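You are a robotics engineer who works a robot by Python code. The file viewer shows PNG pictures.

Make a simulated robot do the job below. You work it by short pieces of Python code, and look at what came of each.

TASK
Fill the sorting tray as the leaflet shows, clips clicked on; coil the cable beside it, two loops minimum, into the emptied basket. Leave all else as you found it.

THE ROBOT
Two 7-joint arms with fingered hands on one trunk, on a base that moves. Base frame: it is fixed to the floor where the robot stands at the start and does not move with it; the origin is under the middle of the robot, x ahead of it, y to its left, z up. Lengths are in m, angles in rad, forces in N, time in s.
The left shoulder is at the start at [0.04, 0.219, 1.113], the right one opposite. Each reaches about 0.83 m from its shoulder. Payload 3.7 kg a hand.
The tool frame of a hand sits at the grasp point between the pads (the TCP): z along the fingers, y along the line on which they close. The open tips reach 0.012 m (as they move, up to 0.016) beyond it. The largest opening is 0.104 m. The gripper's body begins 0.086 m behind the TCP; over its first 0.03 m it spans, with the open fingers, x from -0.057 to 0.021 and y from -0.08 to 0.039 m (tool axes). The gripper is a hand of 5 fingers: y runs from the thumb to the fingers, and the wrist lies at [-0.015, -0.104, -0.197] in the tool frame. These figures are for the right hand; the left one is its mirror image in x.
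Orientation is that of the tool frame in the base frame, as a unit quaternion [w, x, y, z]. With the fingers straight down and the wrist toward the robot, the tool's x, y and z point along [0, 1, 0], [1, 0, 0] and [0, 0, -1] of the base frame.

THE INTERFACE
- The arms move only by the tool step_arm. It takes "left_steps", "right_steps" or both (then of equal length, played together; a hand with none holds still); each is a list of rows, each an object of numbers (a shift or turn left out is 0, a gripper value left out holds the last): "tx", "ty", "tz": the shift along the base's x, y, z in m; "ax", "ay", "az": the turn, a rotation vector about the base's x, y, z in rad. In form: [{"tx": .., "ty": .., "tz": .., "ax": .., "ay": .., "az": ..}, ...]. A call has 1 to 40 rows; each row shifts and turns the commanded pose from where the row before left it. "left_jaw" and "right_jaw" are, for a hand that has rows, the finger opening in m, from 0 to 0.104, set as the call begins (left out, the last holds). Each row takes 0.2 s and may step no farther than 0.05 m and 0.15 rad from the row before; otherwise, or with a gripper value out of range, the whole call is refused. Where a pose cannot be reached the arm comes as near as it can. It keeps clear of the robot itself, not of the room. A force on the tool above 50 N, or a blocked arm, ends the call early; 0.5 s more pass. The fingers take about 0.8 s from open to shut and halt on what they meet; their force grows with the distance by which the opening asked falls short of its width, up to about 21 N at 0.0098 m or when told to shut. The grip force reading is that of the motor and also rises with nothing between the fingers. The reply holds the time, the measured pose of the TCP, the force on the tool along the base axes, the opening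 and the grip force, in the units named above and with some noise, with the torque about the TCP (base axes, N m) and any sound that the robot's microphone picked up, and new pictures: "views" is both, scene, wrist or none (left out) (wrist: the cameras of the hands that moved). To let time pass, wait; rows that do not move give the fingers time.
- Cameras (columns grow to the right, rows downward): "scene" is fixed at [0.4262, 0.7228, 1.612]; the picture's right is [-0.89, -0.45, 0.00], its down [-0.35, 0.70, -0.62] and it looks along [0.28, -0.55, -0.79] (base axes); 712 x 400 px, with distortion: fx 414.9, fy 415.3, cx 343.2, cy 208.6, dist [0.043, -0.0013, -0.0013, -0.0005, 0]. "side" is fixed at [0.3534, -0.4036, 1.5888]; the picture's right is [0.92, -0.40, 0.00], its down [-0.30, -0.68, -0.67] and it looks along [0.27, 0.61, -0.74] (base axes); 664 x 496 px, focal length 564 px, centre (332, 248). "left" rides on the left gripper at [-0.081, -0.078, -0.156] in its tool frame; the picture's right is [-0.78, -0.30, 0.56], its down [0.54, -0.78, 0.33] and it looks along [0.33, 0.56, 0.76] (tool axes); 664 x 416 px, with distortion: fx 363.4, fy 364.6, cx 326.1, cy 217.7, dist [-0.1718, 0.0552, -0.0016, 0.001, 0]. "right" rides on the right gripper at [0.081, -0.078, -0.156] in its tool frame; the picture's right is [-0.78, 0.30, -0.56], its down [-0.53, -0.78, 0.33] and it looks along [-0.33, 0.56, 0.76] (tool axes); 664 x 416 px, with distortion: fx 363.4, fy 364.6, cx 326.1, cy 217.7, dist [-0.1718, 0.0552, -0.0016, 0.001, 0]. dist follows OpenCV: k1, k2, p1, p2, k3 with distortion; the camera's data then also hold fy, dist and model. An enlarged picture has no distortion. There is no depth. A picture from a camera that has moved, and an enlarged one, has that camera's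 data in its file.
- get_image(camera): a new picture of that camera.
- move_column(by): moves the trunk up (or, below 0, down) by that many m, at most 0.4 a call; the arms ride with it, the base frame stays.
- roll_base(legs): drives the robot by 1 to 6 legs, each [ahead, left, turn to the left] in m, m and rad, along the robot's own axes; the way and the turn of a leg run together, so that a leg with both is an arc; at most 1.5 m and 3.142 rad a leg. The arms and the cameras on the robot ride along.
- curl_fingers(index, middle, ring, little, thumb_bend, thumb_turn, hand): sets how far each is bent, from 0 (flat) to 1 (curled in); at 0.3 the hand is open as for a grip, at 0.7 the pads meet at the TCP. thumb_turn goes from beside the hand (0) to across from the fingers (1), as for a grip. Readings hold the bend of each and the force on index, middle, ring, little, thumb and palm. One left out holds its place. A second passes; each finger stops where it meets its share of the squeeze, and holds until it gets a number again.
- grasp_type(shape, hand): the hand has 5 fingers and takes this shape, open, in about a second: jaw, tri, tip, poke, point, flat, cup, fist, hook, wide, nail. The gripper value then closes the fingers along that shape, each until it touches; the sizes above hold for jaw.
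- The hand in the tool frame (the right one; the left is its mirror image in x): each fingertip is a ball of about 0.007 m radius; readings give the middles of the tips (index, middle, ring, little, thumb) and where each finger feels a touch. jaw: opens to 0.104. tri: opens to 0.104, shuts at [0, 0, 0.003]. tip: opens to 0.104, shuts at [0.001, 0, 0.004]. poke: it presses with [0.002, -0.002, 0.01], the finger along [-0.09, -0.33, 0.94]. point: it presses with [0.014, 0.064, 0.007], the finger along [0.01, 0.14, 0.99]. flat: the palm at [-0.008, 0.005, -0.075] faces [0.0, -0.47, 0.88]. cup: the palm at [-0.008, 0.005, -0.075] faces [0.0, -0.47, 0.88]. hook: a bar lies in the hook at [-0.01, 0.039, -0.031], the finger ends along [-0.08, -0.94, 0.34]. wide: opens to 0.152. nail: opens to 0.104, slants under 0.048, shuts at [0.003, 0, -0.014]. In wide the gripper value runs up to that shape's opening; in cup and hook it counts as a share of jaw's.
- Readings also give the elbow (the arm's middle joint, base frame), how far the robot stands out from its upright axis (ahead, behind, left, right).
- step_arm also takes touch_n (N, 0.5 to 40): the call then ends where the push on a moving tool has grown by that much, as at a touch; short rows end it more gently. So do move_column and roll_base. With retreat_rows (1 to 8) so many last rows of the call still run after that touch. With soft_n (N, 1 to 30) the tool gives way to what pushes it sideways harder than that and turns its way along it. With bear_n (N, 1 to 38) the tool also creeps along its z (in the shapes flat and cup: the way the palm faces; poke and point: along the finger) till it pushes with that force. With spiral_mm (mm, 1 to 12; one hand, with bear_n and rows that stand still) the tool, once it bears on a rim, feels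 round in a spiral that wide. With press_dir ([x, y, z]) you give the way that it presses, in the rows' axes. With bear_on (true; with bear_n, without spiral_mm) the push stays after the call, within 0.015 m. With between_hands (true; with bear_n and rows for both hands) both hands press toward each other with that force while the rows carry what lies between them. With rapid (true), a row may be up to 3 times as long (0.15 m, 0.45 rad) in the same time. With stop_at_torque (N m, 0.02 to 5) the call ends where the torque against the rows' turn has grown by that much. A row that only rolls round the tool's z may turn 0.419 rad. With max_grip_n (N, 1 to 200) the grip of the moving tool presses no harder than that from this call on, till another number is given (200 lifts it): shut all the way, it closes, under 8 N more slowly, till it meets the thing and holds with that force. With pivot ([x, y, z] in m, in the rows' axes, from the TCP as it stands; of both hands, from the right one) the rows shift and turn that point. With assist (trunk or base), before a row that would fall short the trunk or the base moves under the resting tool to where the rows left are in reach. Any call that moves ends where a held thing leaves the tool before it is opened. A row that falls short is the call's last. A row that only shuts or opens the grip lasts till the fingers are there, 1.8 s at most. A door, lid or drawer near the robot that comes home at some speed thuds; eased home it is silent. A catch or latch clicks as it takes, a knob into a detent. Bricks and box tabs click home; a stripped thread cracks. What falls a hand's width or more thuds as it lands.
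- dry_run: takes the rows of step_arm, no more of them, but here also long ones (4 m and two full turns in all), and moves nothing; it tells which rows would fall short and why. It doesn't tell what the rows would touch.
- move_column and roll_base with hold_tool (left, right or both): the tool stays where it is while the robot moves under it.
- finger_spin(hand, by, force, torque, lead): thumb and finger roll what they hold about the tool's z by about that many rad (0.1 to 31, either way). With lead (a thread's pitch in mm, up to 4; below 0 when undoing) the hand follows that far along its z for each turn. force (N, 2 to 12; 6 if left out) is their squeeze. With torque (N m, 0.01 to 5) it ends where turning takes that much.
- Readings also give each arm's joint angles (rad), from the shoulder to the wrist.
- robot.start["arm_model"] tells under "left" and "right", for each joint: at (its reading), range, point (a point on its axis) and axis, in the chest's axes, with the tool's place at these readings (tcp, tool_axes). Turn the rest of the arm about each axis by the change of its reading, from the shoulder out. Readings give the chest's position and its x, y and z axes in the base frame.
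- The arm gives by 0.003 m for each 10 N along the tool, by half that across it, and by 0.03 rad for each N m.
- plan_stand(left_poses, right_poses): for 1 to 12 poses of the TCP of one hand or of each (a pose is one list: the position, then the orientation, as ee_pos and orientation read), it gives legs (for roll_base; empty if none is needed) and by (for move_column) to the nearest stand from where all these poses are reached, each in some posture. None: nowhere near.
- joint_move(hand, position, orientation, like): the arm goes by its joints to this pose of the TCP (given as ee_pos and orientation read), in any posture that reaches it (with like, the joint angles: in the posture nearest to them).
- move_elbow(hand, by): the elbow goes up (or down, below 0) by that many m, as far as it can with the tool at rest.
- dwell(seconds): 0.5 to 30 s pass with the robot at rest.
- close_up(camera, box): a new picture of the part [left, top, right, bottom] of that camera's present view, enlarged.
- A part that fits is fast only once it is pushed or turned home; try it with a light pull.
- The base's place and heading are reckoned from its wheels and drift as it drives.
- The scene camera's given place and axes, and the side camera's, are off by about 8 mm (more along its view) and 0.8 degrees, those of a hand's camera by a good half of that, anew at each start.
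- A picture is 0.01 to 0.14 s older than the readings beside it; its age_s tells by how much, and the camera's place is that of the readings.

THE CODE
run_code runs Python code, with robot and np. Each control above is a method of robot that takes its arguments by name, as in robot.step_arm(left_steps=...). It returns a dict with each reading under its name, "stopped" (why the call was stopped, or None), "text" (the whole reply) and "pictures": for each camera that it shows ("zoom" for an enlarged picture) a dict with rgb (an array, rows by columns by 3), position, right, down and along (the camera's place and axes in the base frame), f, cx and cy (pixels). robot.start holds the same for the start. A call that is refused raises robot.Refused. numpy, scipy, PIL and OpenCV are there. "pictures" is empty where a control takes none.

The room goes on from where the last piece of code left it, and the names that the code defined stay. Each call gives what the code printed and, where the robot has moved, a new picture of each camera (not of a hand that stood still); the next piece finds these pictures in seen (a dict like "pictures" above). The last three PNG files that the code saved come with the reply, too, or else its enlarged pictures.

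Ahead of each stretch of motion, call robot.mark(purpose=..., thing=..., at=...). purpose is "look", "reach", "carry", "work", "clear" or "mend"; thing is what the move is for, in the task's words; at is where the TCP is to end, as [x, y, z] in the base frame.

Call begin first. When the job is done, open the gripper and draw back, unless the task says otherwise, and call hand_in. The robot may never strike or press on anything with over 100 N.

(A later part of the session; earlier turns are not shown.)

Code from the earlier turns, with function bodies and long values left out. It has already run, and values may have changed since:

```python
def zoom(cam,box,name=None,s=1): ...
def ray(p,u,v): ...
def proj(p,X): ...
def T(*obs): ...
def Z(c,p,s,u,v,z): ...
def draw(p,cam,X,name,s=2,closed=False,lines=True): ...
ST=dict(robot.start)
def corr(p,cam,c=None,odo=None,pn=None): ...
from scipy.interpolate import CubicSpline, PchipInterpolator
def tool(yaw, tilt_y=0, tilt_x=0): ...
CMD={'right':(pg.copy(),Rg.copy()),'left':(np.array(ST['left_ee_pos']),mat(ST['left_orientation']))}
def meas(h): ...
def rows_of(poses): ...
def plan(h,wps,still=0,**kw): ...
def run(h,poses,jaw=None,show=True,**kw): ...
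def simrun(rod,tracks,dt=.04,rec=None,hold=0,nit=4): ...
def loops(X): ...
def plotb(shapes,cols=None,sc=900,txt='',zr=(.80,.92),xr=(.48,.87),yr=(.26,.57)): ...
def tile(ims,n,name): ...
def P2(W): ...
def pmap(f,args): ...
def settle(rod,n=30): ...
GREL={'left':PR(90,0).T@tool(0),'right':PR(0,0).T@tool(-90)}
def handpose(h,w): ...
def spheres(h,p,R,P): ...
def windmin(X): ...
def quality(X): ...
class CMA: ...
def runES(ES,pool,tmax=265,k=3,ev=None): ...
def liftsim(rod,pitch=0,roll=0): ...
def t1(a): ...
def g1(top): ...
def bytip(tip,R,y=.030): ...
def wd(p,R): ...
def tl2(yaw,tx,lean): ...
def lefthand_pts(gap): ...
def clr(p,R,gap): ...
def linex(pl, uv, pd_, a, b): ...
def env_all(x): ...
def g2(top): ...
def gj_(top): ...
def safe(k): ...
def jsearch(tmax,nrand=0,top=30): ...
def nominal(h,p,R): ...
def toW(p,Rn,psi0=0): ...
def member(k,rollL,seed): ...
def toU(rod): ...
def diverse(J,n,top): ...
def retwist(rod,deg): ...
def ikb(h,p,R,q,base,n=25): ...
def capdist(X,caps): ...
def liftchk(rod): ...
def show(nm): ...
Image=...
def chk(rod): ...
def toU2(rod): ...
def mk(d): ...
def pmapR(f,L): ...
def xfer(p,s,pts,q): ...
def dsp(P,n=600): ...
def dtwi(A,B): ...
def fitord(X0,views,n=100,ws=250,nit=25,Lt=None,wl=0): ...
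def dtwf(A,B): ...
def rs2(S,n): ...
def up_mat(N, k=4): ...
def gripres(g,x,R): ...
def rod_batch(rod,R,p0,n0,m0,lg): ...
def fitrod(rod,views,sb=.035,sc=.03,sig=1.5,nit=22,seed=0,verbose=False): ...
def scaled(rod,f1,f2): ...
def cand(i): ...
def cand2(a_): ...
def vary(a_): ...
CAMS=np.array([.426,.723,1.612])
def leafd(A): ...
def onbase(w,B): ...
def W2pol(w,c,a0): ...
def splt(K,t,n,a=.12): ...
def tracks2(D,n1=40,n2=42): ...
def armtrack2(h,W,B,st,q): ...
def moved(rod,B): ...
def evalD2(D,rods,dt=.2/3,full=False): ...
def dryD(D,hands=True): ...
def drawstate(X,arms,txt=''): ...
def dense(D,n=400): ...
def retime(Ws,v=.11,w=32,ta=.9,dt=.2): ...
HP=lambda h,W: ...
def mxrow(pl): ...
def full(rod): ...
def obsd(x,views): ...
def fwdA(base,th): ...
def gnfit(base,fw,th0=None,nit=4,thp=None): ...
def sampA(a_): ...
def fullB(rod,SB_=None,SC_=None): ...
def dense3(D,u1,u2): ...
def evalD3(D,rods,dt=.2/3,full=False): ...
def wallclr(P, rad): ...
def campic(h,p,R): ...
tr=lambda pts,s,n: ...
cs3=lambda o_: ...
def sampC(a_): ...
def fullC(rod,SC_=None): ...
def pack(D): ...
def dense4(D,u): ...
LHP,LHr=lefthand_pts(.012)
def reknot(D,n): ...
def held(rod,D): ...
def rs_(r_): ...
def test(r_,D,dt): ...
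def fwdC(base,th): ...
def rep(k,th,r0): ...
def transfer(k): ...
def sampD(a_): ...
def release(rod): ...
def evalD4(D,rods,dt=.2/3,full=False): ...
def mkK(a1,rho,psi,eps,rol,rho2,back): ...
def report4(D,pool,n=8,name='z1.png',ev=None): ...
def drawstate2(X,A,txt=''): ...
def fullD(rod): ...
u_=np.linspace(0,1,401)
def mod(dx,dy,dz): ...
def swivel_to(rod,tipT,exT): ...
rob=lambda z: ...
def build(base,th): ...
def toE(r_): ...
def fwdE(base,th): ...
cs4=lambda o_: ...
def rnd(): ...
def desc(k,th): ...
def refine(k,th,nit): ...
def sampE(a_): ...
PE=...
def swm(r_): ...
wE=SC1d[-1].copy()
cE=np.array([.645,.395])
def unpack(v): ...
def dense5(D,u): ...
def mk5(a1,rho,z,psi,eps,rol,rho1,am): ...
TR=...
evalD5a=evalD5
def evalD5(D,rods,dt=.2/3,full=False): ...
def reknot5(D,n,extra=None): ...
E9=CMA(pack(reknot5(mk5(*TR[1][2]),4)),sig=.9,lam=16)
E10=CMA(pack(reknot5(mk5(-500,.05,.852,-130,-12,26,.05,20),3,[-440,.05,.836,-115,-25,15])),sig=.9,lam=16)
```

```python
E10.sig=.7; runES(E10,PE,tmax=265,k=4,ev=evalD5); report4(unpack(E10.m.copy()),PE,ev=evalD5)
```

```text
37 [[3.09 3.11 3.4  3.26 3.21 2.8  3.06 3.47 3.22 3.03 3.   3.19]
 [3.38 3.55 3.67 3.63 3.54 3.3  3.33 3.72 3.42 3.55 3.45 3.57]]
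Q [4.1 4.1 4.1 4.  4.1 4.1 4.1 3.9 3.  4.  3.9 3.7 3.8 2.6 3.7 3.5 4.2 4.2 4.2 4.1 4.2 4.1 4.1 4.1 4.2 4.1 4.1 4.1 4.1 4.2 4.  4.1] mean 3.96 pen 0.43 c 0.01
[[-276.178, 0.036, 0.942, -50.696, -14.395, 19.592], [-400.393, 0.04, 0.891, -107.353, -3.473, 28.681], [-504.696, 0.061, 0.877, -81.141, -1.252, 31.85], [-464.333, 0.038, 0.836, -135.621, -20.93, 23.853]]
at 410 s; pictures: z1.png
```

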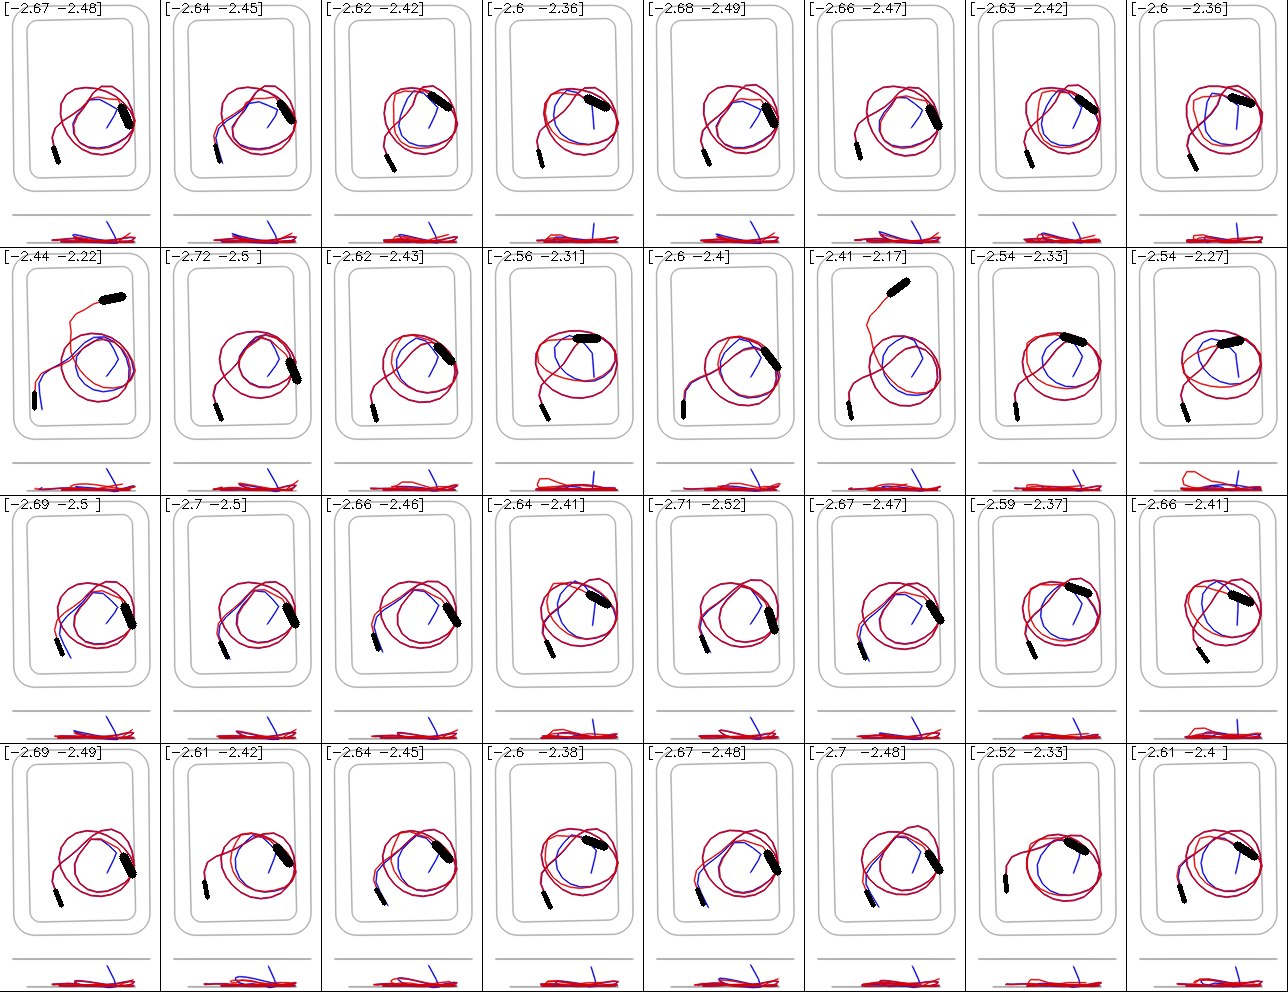

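```python
evalD5b=evalD5
def evalD5(D,rods,dt=.2/3,full=False):
    o=list(evalD5b(D,rods,dt,full)); K=np.vstack([W2pol(wE,cE,-240),D['L2']]); o[1]+=np.maximum(np.diff(K[:,3]),0).sum()*.01+np.maximum(np.diff(K[:,0]),0).sum()*.001; return tuple(o)
Dm=unpack(E10.m.copy()); Dm['L2'][1,3]=-92; Dm['L2'][2,3]=-100; E10.m=pack(Dm); E10.sig=.5
PEX=PE+[PE[i] for i in (8,9,11,13,14,15)]; runES(E10,PEX,tmax=280,k=4,ev=evalD5)
```

```text
56 [[3.29 3.05 3.07 3.37 3.15 3.08 3.14 3.29 3.38 2.9  3.04 3.43]
 [3.42 3.52 3.5  3.53 3.54 3.72 3.44 3.63 3.68 3.35 3.64 3.63]]
at 410 s; pictures: none, as the robot has not moved
```

```python
E10.sig=.4; runES(E10,PEX,tmax=250,k=4,ev=evalD5); D12=unpack(E10.m.copy()); report4(D12,PE,ev=evalD5)
ims=[]
for i in (0,3):
    Q,pen,outs,AL2=evalD5(D12,[PE[i]],full=True); ims+=[drawstate2(outs[0][1][a_[0]],a_[3],str(a_[0])) for a_ in AL2[2:]]
tile(ims,7,'z2.png'); print(np.round([a_[1] for a_ in AL2],2)[::2])
```

```text
73 [[3.46 3.29 3.24 3.61 3.52 3.33 3.32 3.46 3.28 3.26 3.53 3.46]
 [3.65 3.62 3.51 3.71 3.7  3.5  3.57 3.74 3.55 3.58 3.7  3.68]]
Q [4.  4.  3.7 4.1 3.9 4.  4.  3.8 3.9 3.8 3.9 3.4 3.9 3.9 3.9 3.8 4.2 4.1 4.2 3.7 4.2 4.  4.  3.1 4.1 4.2 4.1 4.1 4.1 4.1 4.1 3.9] mean 3.94 pen 0.28 c 0.0
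[[-280.396, 0.039, 0.942, -56.224, -6.603, 5.148], [-390.371, 0.023, 0.896, -101.514, 0.996, 19.311], [-491.625, 0.054, 0.866, -111.959, -1.424, 29.994], [-462.577, 0.021, 0.835, -131.244, -18.386, 18.602]]
[[ 1.5   0.76 -1.57  1.26  2.27 -1.67 -1.32]
 [ 1.5   0.46 -1.65  1.07  2.11 -1.72 -1.77]
 [ 1.48  0.34 -1.73  1.26  1.77 -1.59 -2.43]
 [ 1.45  0.39 -1.82  1.68  1.49 -1.41 -2.26]
 [ 1.44  0.17 -1.96  1.42  1.42 -1.59 -2.5 ]]
at 410 s; pictures: z1.png, z2.png
```

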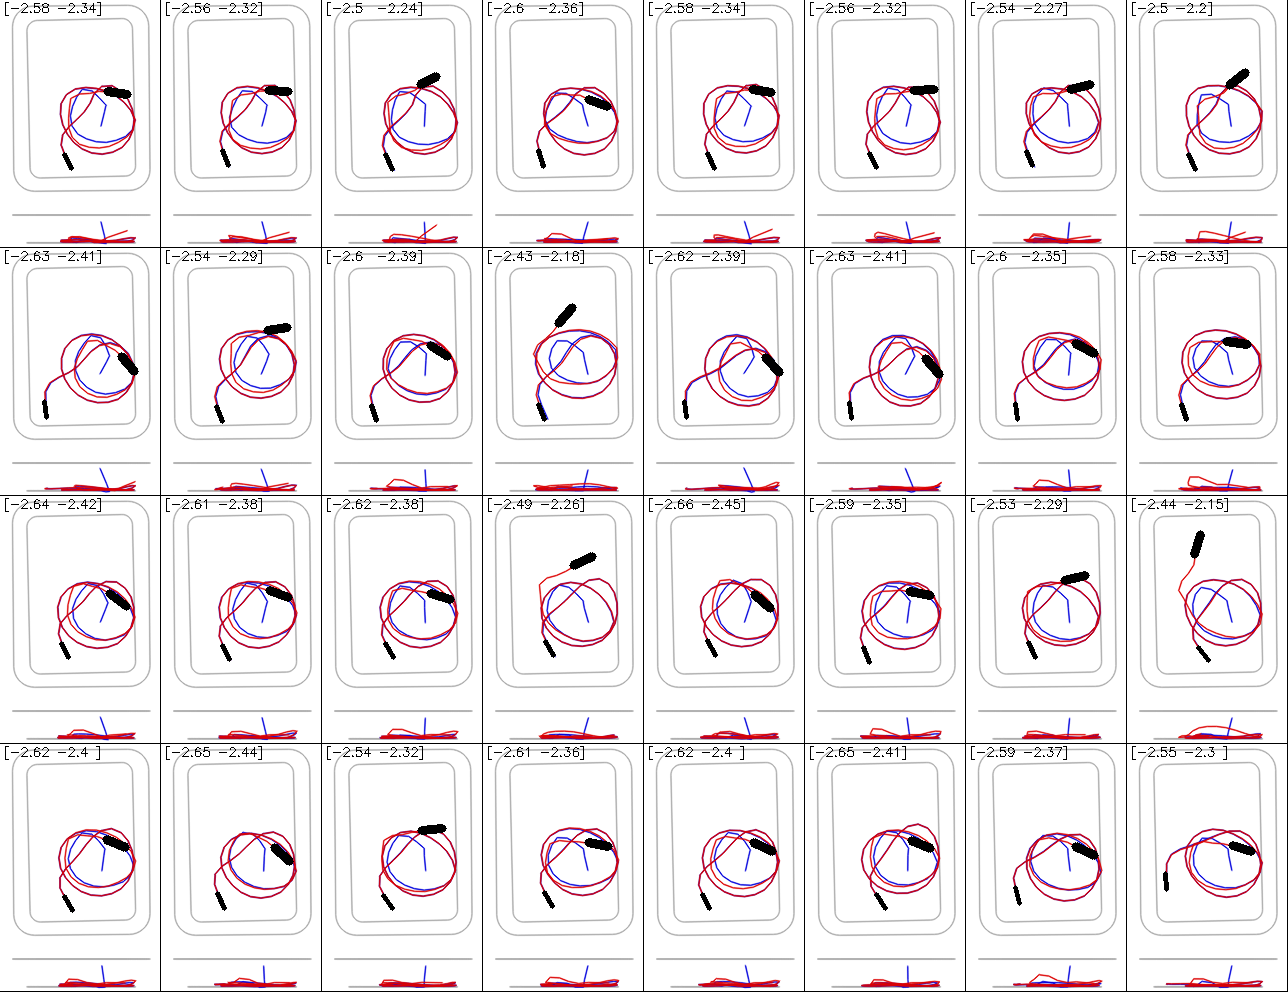

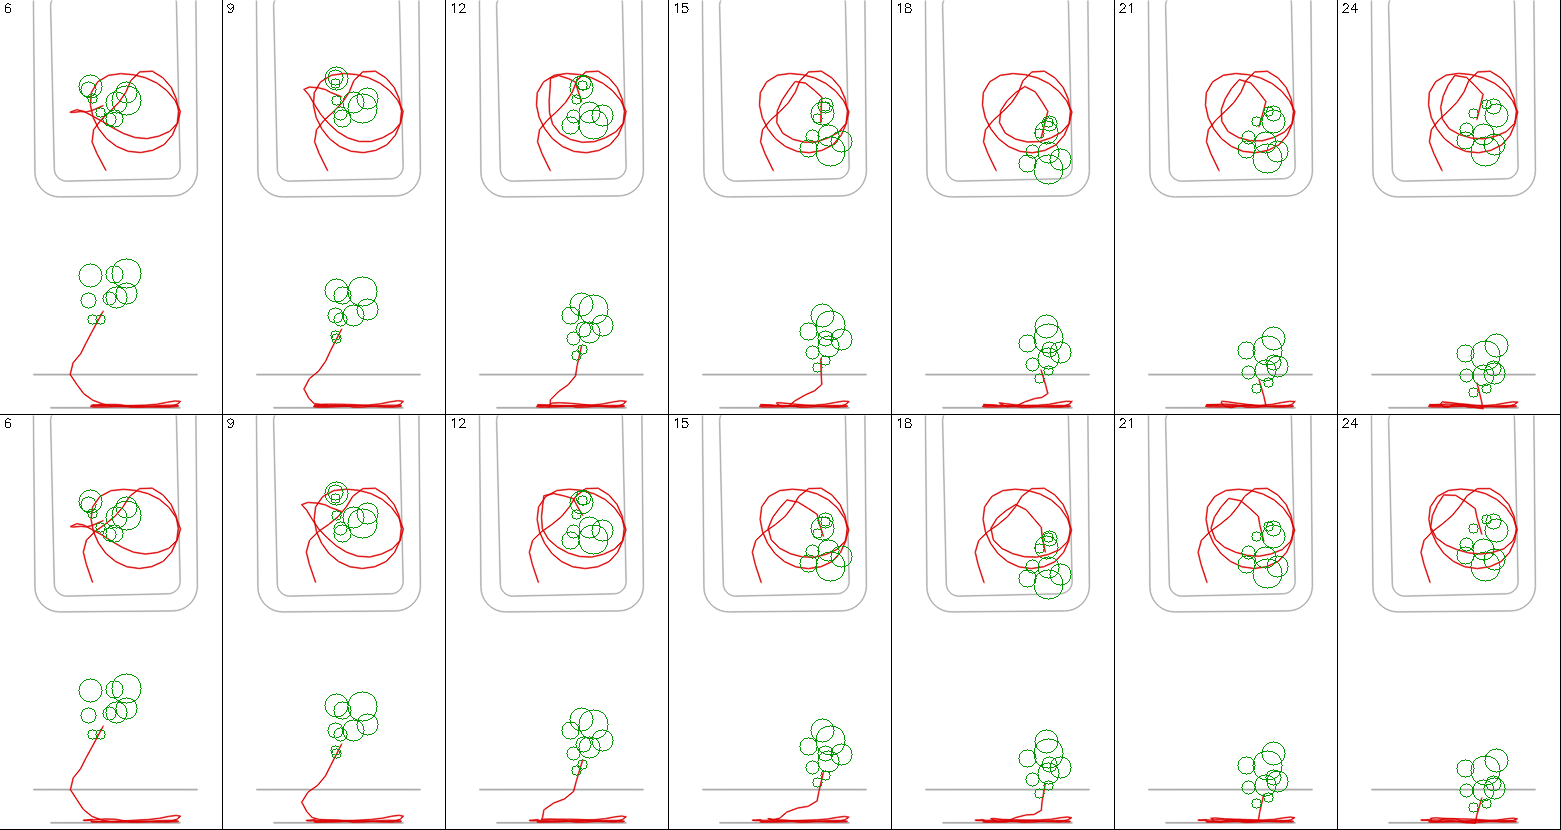

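```python
def fullE(rod):
    rod=rod.clone(); simrun(rod,{'L':P2(SE_)},hold=20); xd=rod.x.copy(); release(rod); return xd,rod.x.copy()
for z,eps in ((.835,-18.4),(.842,-18.4),(.849,-18.4),(.842,-28),(.838,-28)):
    Dx=dict(L2=D12['L2'].copy()); Dx['L2'][-1,2]=z; Dx['L2'][-1,4]=eps; Dx['L2'][-2,4]=-1.4+(eps+18.4)*.5; SE_=retime([dense5(Dx,u_)],v=.10,w=33)[0]; o_=pmap(fullE,PE); q_=np.array([quality(p[1]) for p in o_]); lp=np.array([loops(p[1])[:2] for p in o_])
    cl=min(wallclr(p+LHP@R.T,LHr).min() for p,R in HP('left',SE_)); print(z,eps,len(SE_),np.round(q_,1),q_.mean().round(2),np.round(-lp.max(0),2),np.round(-np.median(lp,0),2),round(cl,3))
```

```text
0.835 -18.4 27 [4.2 4.2 3.9 4.2 4.1 4.2 4.1 3.9 2.9 4.  4.  3.5 4.  4.  4.  3.9 4.3 4.2 4.  3.6 4.3 4.2 4.2 3.5 4.3 4.2 4.2 4.2 4.2 4.3 4.1 4.1] 4.03 [2.4  2.12] [2.58 2.34] 0.025
0.842 -18.4 27 [4.2 4.1 4.  4.2 4.2 4.2 4.1 4.  4.  3.3 4.  4.  3.9 2.7 4.  3.9 4.3 4.2 4.  3.6 4.3 4.1 4.  3.6 4.3 4.2 4.2 4.2 4.2 4.3 4.  4. ] 4.01 [2.41 2.12] [2.57 2.33] 0.026
0.849 -18.4 28 [4.2 4.1 4.1 4.1 4.2 4.2 4.1 4.  3.1 3.4 3.4 3.1 3.4 3.1 3.5 3.  4.  4.1 3.7 3.7 3.8 3.8 4.  3.6 4.2 4.2 4.2 4.2 4.2 4.3 4.  4. ] 3.85 [2.41 2.14] [2.49 2.25] 0.027
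0.842 -28 28 [4.2 4.1 4.2 4.2 4.2 4.2 3.7 4.1 3.1 3.5 4.  3.9 3.3 4.  3.5 3.8 4.3 4.2 3.9 3.7 4.3 4.2 4.  3.6 4.3 4.2 4.2 4.2 4.1 4.3 4.1 4.2] 4.0 [2.42 2.15] [2.58 2.34] 0.021
0.838 -28 28 [4.2 4.2 4.2 4.2 4.2 4.2 4.  4.1 4.  4.  4.1 3.4 4.  4.  4.  3.9 4.2 4.2 4.2 3.6 4.3 4.2 4.  4.2 4.3 4.2 4.2 4.2 4.2 4.3 4.1 4.2] 4.1 [2.39 2.14] [2.59 2.36] 0.02
at 410 s; pictures: none, as the robot has not moved
```

```python
Dx=dict(L2=D12['L2'].copy()); Dx['L2'][-1,2]=.838; Dx['L2'][-1,4]=-28; Dx['L2'][-2,4]=-6.2; SE_=retime([dense5(Dx,u_)],v=.10,w=33)[0]; PRE_=pmap(fullE,PE)
pl=[CMD['left']]+HP('left',SE_)[1:]; print(mxrow(pl),min((p+LHP@R.T)[:,2].min() for p,R in pl)); d=robot.dry_run(left_steps=rows_of(pl)); print(d['text'])
if d['text'].startswith('every row is in reach'):
    robot.mark(purpose='work',thing='loose cable (end of the coil)',at=[float(x) for x in pl[-1][0]])
    r=run('left',pl); print(r['left_touch'],r['left_fingertips'])
```

```text
(np.float64(0.0204), np.float64(0.117)) 0.8344915604797395
every row is in reach
left fingertips at the last pose, as now bent (base frame): [[0.636, 0.377, 0.836], [0.609, 0.353, 0.885], [0.596, 0.34, 0.883], [0.587, 0.33, 0.883], [0.644, 0.367, 0.841]]
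left t 415.7 pos [0.6403, 0.3675, 0.8414] rpy [-29.8  16.1 129.8] F [0.3, 0.5, 0.2] M [-0.02, 0.03, 0.03] gap 0.0033 g 3.2 [1.7, 0.0, 0.0, 0.0, 1.8, 0.1] q [ 1.44  0.09 -2.03  1.43  1.34 -1.65 -2.36]
  | left joints allow a turn about the tool's z of: [1.396, -4.887]
   err mm [-1.5 -2.3  0.1] deg [ 0.47 -0.2   0.11]
[[-0.0016, 0.009, 0.0035], None, None, None, [-0.0008, 0.0017, 0.0025]] [[-0.0014, 0.0113, 0.004], [0.0083, -0.0043, -0.0547], [0.0254, -0.005, -0.0615], [0.0368, -0.0068, -0.0678], [-0.0013, -0.0037, 0.0019]]
at 416 s; pictures: scene, left, side
```

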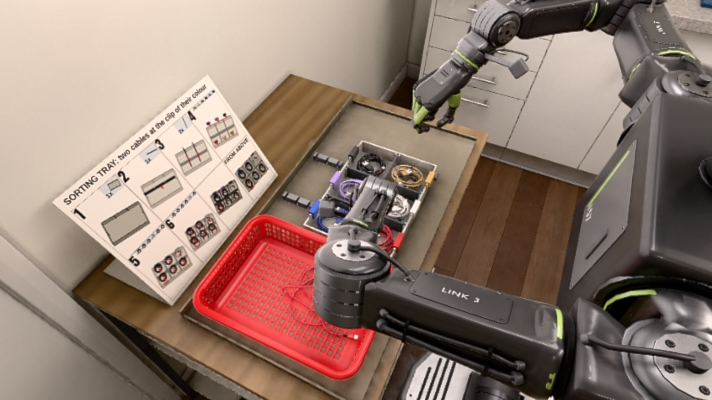

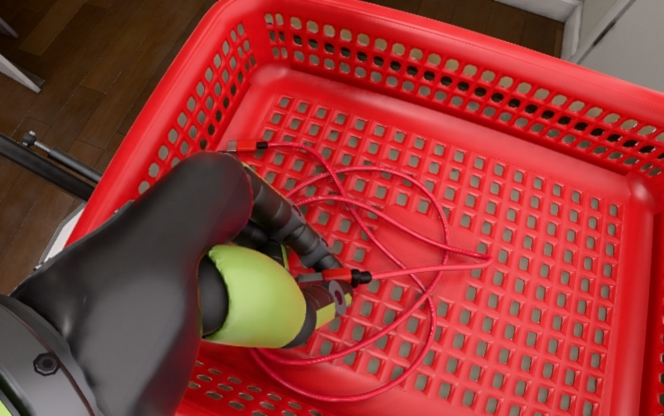

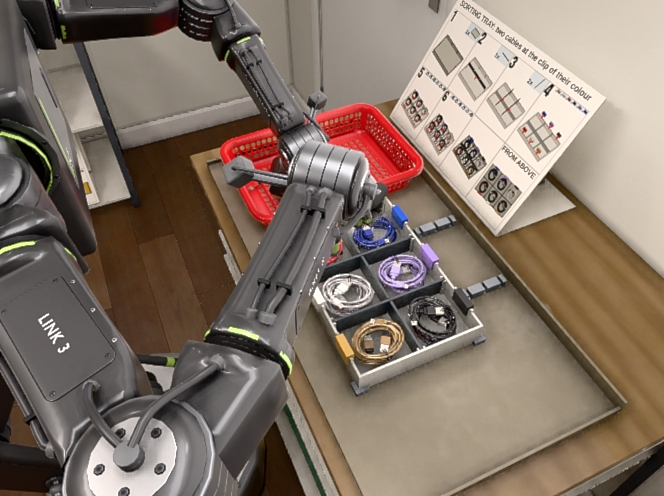

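```python
Fl=zoom('left',[215,125,515,412],'z1.png',2); Fs=zoom('scene',[265,255,375,350],'z2.png',2); Fr=zoom('right',[110,0,320,110],'z3.png',2)
```

```text
at 416 s; pictures: z1.png, z2.png, z3.png
```

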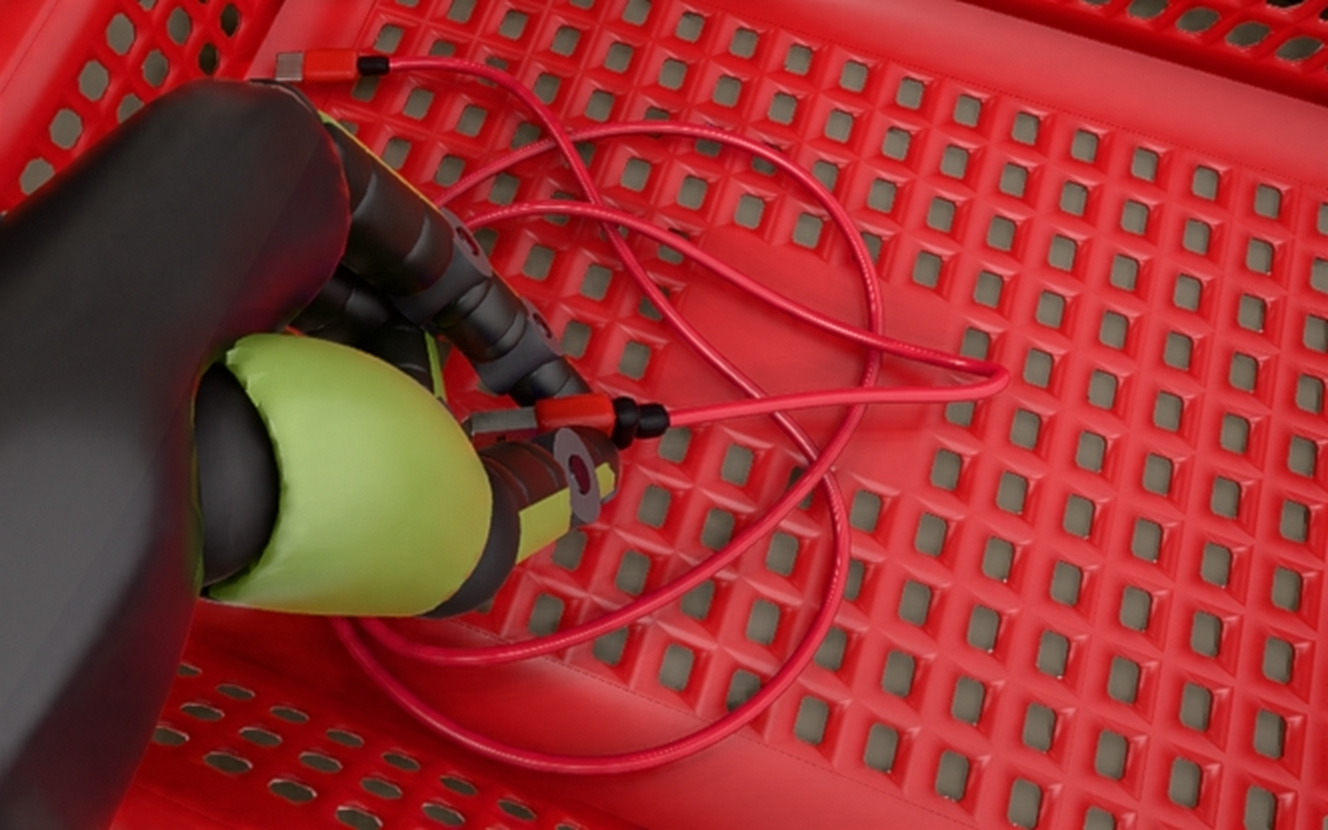

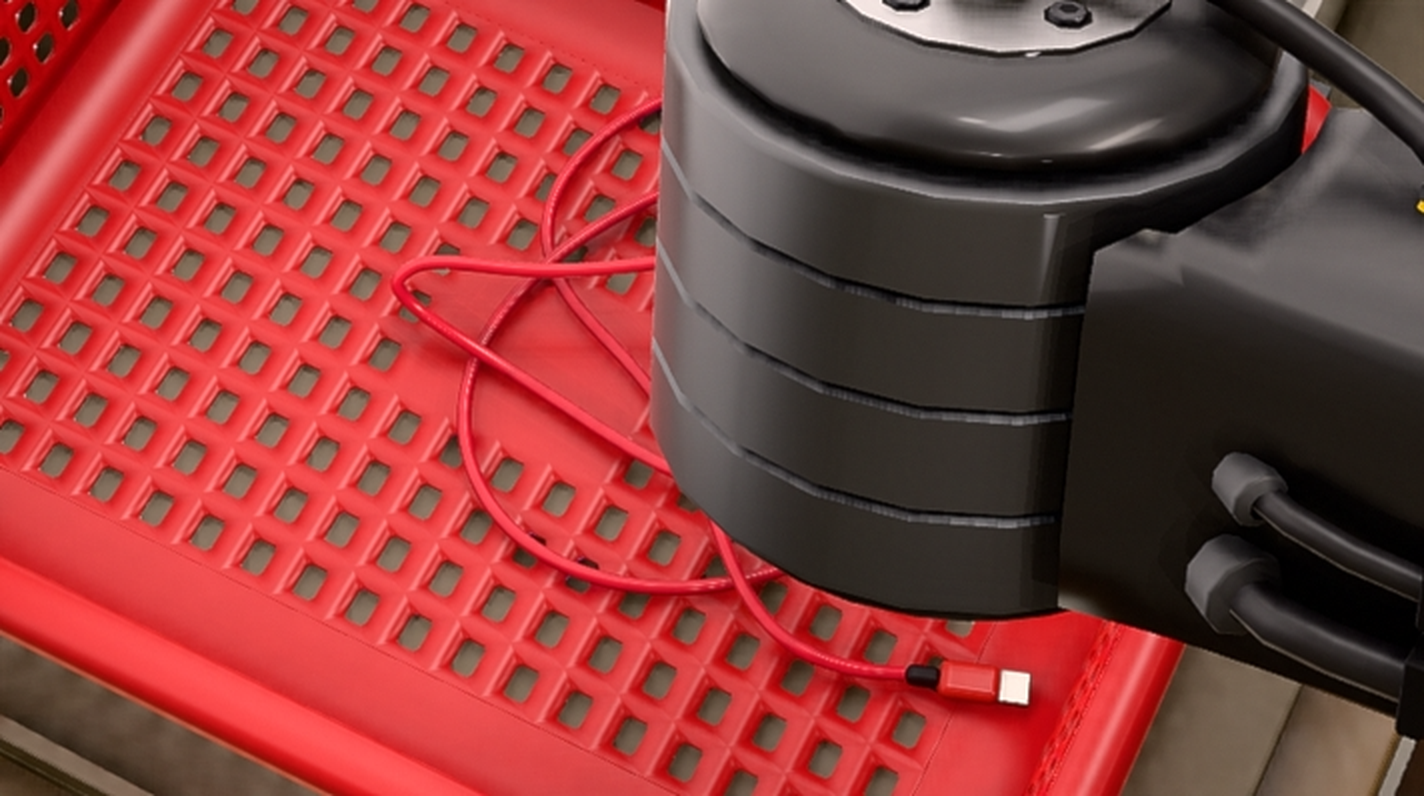

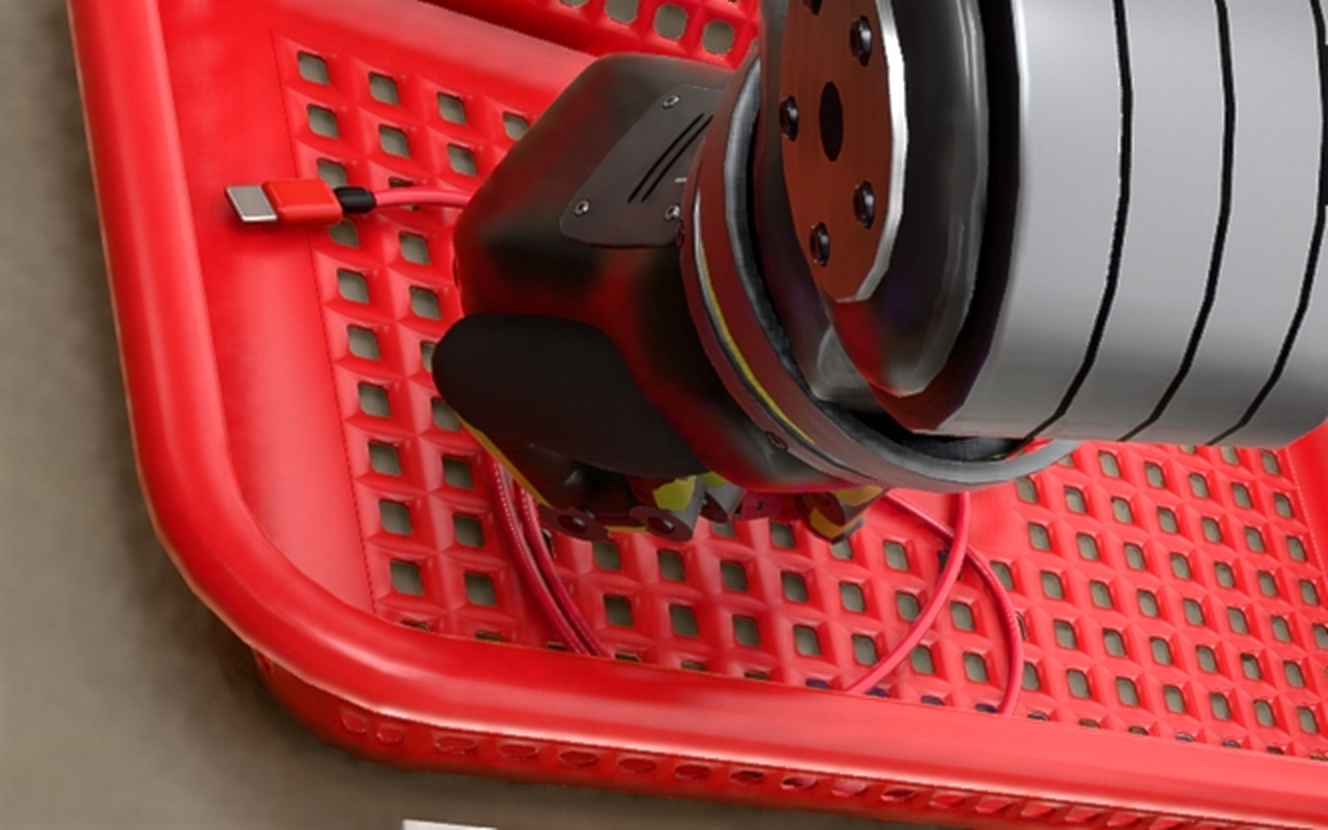

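```python
qFl,qFs=corr(Fl,'left'),corr(Fs,'scene'); pF_,RF_=meas('left')
F1=[(388,65),(440,64),(490,74),(530,100),(560,135),(590,190),(620,245),(660,300),(710,355),(760,398),(800,438),(830,485),(843,540),(835,600),(805,655),(760,703),(700,740),(640,760),(580,765),(520,757),(460,735),(400,695),(360,655),(340,622)]
F2=[(440,203),(480,175),(530,152),(580,136),(640,127),(700,132),(760,150),(810,183),(848,230),(872,285),(877,335),(868,385),(845,435),(810,482),(765,527),(710,567),(650,603),(590,632),(530,650),(470,657),(420,652),(385,636),(365,620)]
F3=[(467,226),(510,211),(560,207),(610,215),(660,235),(720,270),(780,302),(850,332),(920,355),(980,368),(1003,378),(985,390),(930,395),(860,396),(790,402),(730,410),(670,419)]
G3=[(665,468),(600,430),(540,390),(480,352),(430,320),(403,295),(402,277),(425,263),(470,264),(530,270),(590,270),(652,263)]
hp_=T(('left',Fl,2,1003,378),('scene',Fs,2,400,285)); print('hairpin',hp_)
# plug: keep its measured distance from the pinch
def onplane(u,v):
    o_,d_=ray(qFl,u/2,v/2); n_=RF_[:,1]; return RF_.T@(o_+d_*((pF_+n_*.0045-o_)@n_)/(d_@n_)-pF_)
ttF,eeF=onplane(470,428),onplane(668,420); print(ttF,eeF,np.linalg.norm(ttF-eeF),np.degrees(np.arctan2(-(ttF-eeF)[2],(ttF-eeF)[0])))
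VF=[(qFl,tr(F1,2,16),(0,115)),(qFl,tr(F2,2,16),(60,45)),(qFl,tr(F3,2,14),(145,0)),(qFs,tr(G3,2,10),(155,0))]
def toF(r_,lim):
    r_=r_.clone(); r_.grips['L']['swivel']=lim; simrun(r_,{'L':P2(SE_)},dt=.05); settle(r_,10); return r_
def swang(r_): t=GREL['left'].T@r_.grips['L']['R'].T@r_.R[-1][:,2]; return np.degrees(np.arctan2(-t[2],t[0]))
for lim in (.0005,.0015,.003):
    RF=pmapR(lambda r_:toF(r_,lim),PE[::4]); print(lim,np.round([swang(r_) for r_ in RF]),[round((rob(obsd(r_.x,VF)/4)**2).sum()) for r_ in RF])
    if lim==.0015: draw(Fl,'left',[r_.x for r_ in RF],'z1.png')
XF=np.vstack([[Z('left',Fl,2,*a_,.8145) for a_ in F1],[Z('left',Fl,2,*a_,.816) for a_ in F2],[Z('left',Fl,2,*a_,z) for a_,z in zip(F3,np.r_[np.linspace(.817,hp_[0][2],11),np.linspace(hp_[0][2],.837,7)[1:]])],pF_+RF_@ttF])
Image.fromarray(plotb([r_.x for r_ in RF]+[XF],sc=1500)).save('z2.png')
```

```text
hairpin (array([0.7204, 0.418 , 0.8275]), [0.00045757299752194694, 0.00045757299752226293])
[ 0.0071  0.0045 -0.0193] [-0.0142  0.0045  0.022 ] 0.04656189844549898 62.716117254342095
0.0005 [ 90.  97.  96.  99. 102.  98.  88.  92.] [185, 393, 288, 349, 456, 458, 397, 393]
0.0015 [ 90.  97.  95.  99. 100.  97.  87.  91.] [175, 399, 282, 347, 486, 411, 393, 344]
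0.003 [85. 90. 93. 97. 96. 84. 80. 84.] [162, 200, 275, 350, 406, 200, 195, 225]
at 416 s; pictures: z1.png, z2.png
```

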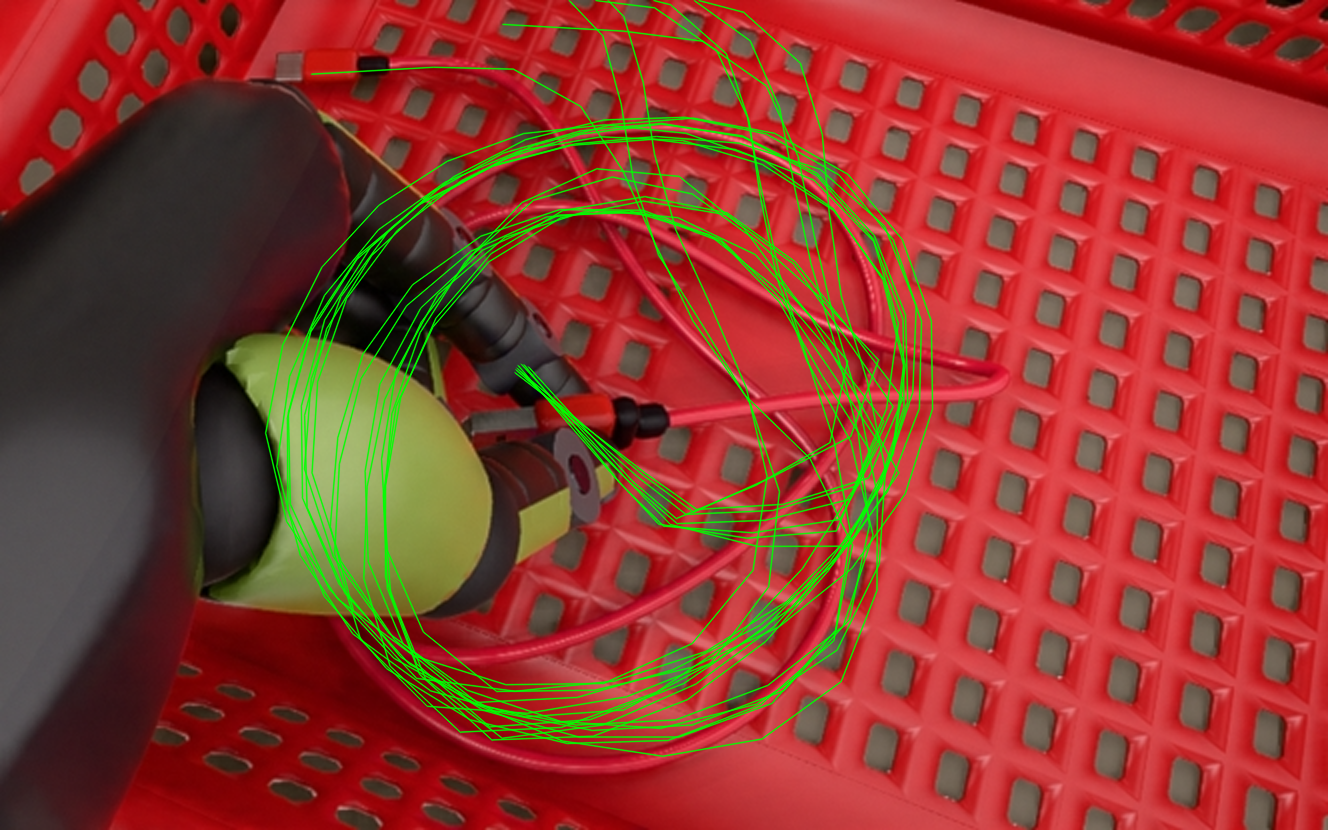

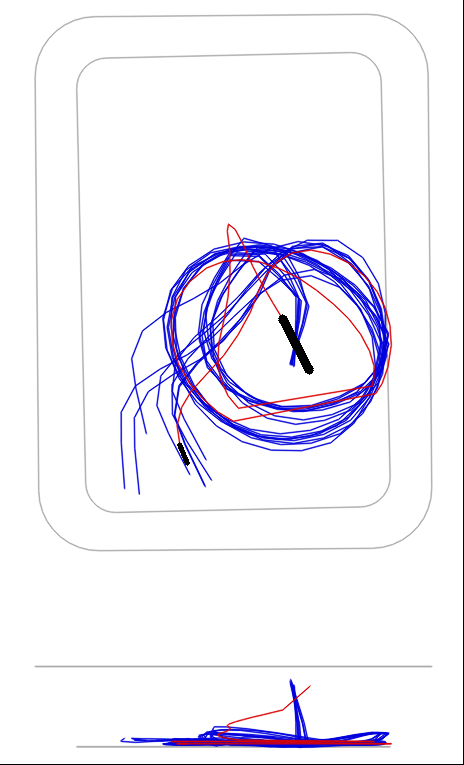

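```python
CP=np.array([[.645,.39,.815],[.73,.39,.815],[.54,.43,.815],[.645,.31,.815],[.645,.47,.815]]); qn=np.array(ST['left_joint angles']); res_=[]
for x in (.46,.52,.58):
  for y in (.55,.62,.68):
    for z in (1.0,1.08):
      for yw in (-90,-70,-50,-30):
        P_=np.array([x,y,z]); R_=tool(yw); q,e,Pj=ikb('left',P_,R_,np.array([1.5,1.2,-1.5,1.9,1.8,-1.2,-.3]),(0,.1111,0,0),15); A=spheres('left',P_,R_,Pj); uv=proj(campic('left',P_,R_),CP)
        D_=CP-CAMS; t=np.clip(((A[:,None,:3]-CAMS)*D_).sum(2)/(D_*D_).sum(1),0,1); los=(np.linalg.norm(A[:,None,:3]-CAMS-t[...,None]*D_,axis=2)-A[:,None,3]).min()
        vis=np.min([uv[:,0]-360,664-uv[:,0],uv[:,1],416-uv[:,1]],0).min(); top=np.min([uv[:,0],664-uv[:,0],uv[:,1],150-uv[:,1]],0).min()
        res_.append((round(los,3),round(max(vis,top)),x,y,z,yw,round(e,3),round(q[3],2)))
for a_ in sorted([a_ for a_ in res_ if a_[6]<.002 and a_[7]<2.4],key=lambda a_:-(min(a_[0],.02)*2000+min(a_[1],30)))[:12]: print(a_)
```

```text
(np.float64(0.083), 37, 0.46, 0.68, 1.08, -30, np.float64(0.0), np.float64(2.23))
(np.float64(0.036), 33, 0.52, 0.62, 1.0, -30, np.float64(0.0), np.float64(2.27))
(np.float64(0.063), 42, 0.52, 0.68, 1.08, -30, np.float64(0.0), np.float64(2.08))
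(np.float64(0.071), 38, 0.58, 0.68, 1.08, -50, np.float64(0.0), np.float64(1.75))
(np.float64(0.035), 48, 0.58, 0.68, 1.08, -30, np.float64(0.0), np.float64(1.91))
(np.float64(0.085), 23, 0.52, 0.68, 1.0, -50, np.float64(0.0), np.float64(1.96))
(np.float64(0.106), 21, 0.46, 0.68, 1.0, -50, np.float64(0.0), np.float64(2.11))
(np.float64(0.016), 29, 0.58, 0.62, 1.08, -50, np.float64(0.0), np.float64(1.91))
(np.float64(0.085), 21, 0.58, 0.68, 1.0, -50, np.float64(0.0), np.float64(1.77))
(np.float64(0.011), 41, 0.58, 0.62, 1.0, -30, np.float64(0.0), np.float64(2.08))
(np.float64(0.007), 56, 0.52, 0.62, 1.08, -30, np.float64(0.0), np.float64(2.24))
(np.float64(0.057), 4, 0.52, 0.68, 1.08, -50, np.float64(0.0), np.float64(1.94))
at 416 s; pictures: none, as the robot has not moved
```

```python
pl0,Rl0=CMD['left']; PKL=np.array([.52,.64,1.02]); wS=SE_[-1]
ps_=plan('left',[(pl0+[0,0,.04],Rl0),(pl0+[-.003,.012,.10],handpose('left',np.r_[wS[:3],-118,-20,14])[1]),([.61,.46,.995],handpose('left',np.r_[wS[:3],-62,-6,4])[1]),([.56,.57,1.015],tool(-90)),(PKL,tool(-38))],v=.19,w=.68,acc=.22)
ps_=[ps_[0]]*3+ps_; print(len(ps_),mxrow(ps_)); d=robot.dry_run(left_steps=rows_of(ps_)); print(d['text'])
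if d['text'].startswith('every row is in reach'):
    robot.mark(purpose='clear',thing='loose cable (big plug end)',at=[float(x) for x in PKL])
    r=run('left',ps_,jaw=.024)
```

```text
34 (np.float64(0.0269), np.float64(0.135))
every row is in reach
left fingertips at the last pose, as now bent (base frame): [[0.527, 0.631, 1.017], [0.521, 0.647, 1.076], [0.53, 0.661, 1.083], [0.536, 0.672, 1.089], [0.516, 0.64, 1.019]]
left t 424.2 pos [0.5189, 0.639, 1.0218] rpy [ -0.5   0.3 -38.2] F [0.6, 0.2, 1.0] M [0.0, 0.0, 0.0] gap 0.0236 g 0.1 [0.1, 0.0, 0.0, 0.0, 0.0, 0.0] q [ 1.6   1.74 -1.56  2.15  1.78 -0.98 -0.32]
  | left joints allow a turn about the tool's z of: [3.142, -2.618]
   err mm [-1.1 -1.   1.8] deg [-0.25  0.52 -0.15]
at 424 s; pictures: scene, left, side
```

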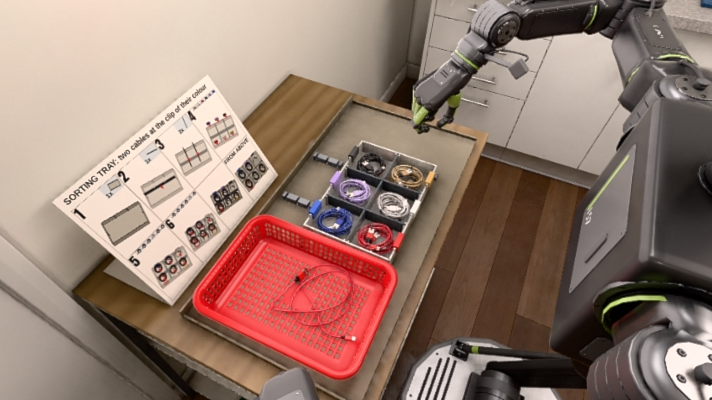

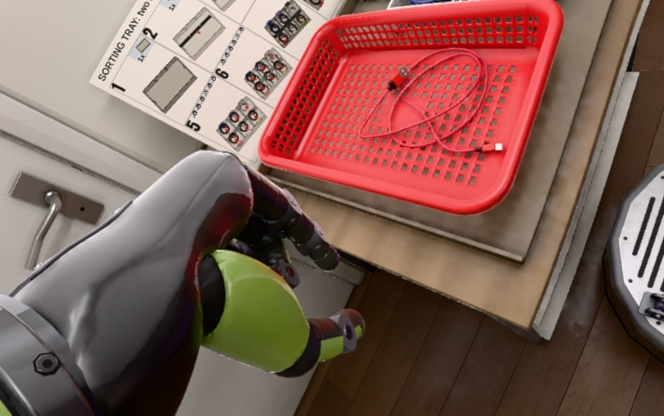

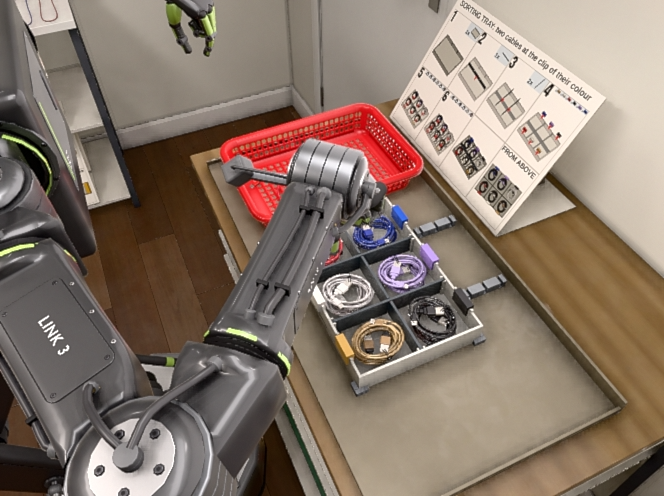

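```python
Gs=zoom('scene',[260,250,375,355],'z1.png',2); Gl=zoom('left',[345,35,520,165],'z2.png',2); Gr=zoom('right',[120,0,310,110],'z3.png',2)
```

```text
at 424 s; pictures: z1.png, z2.png, z3.png
```

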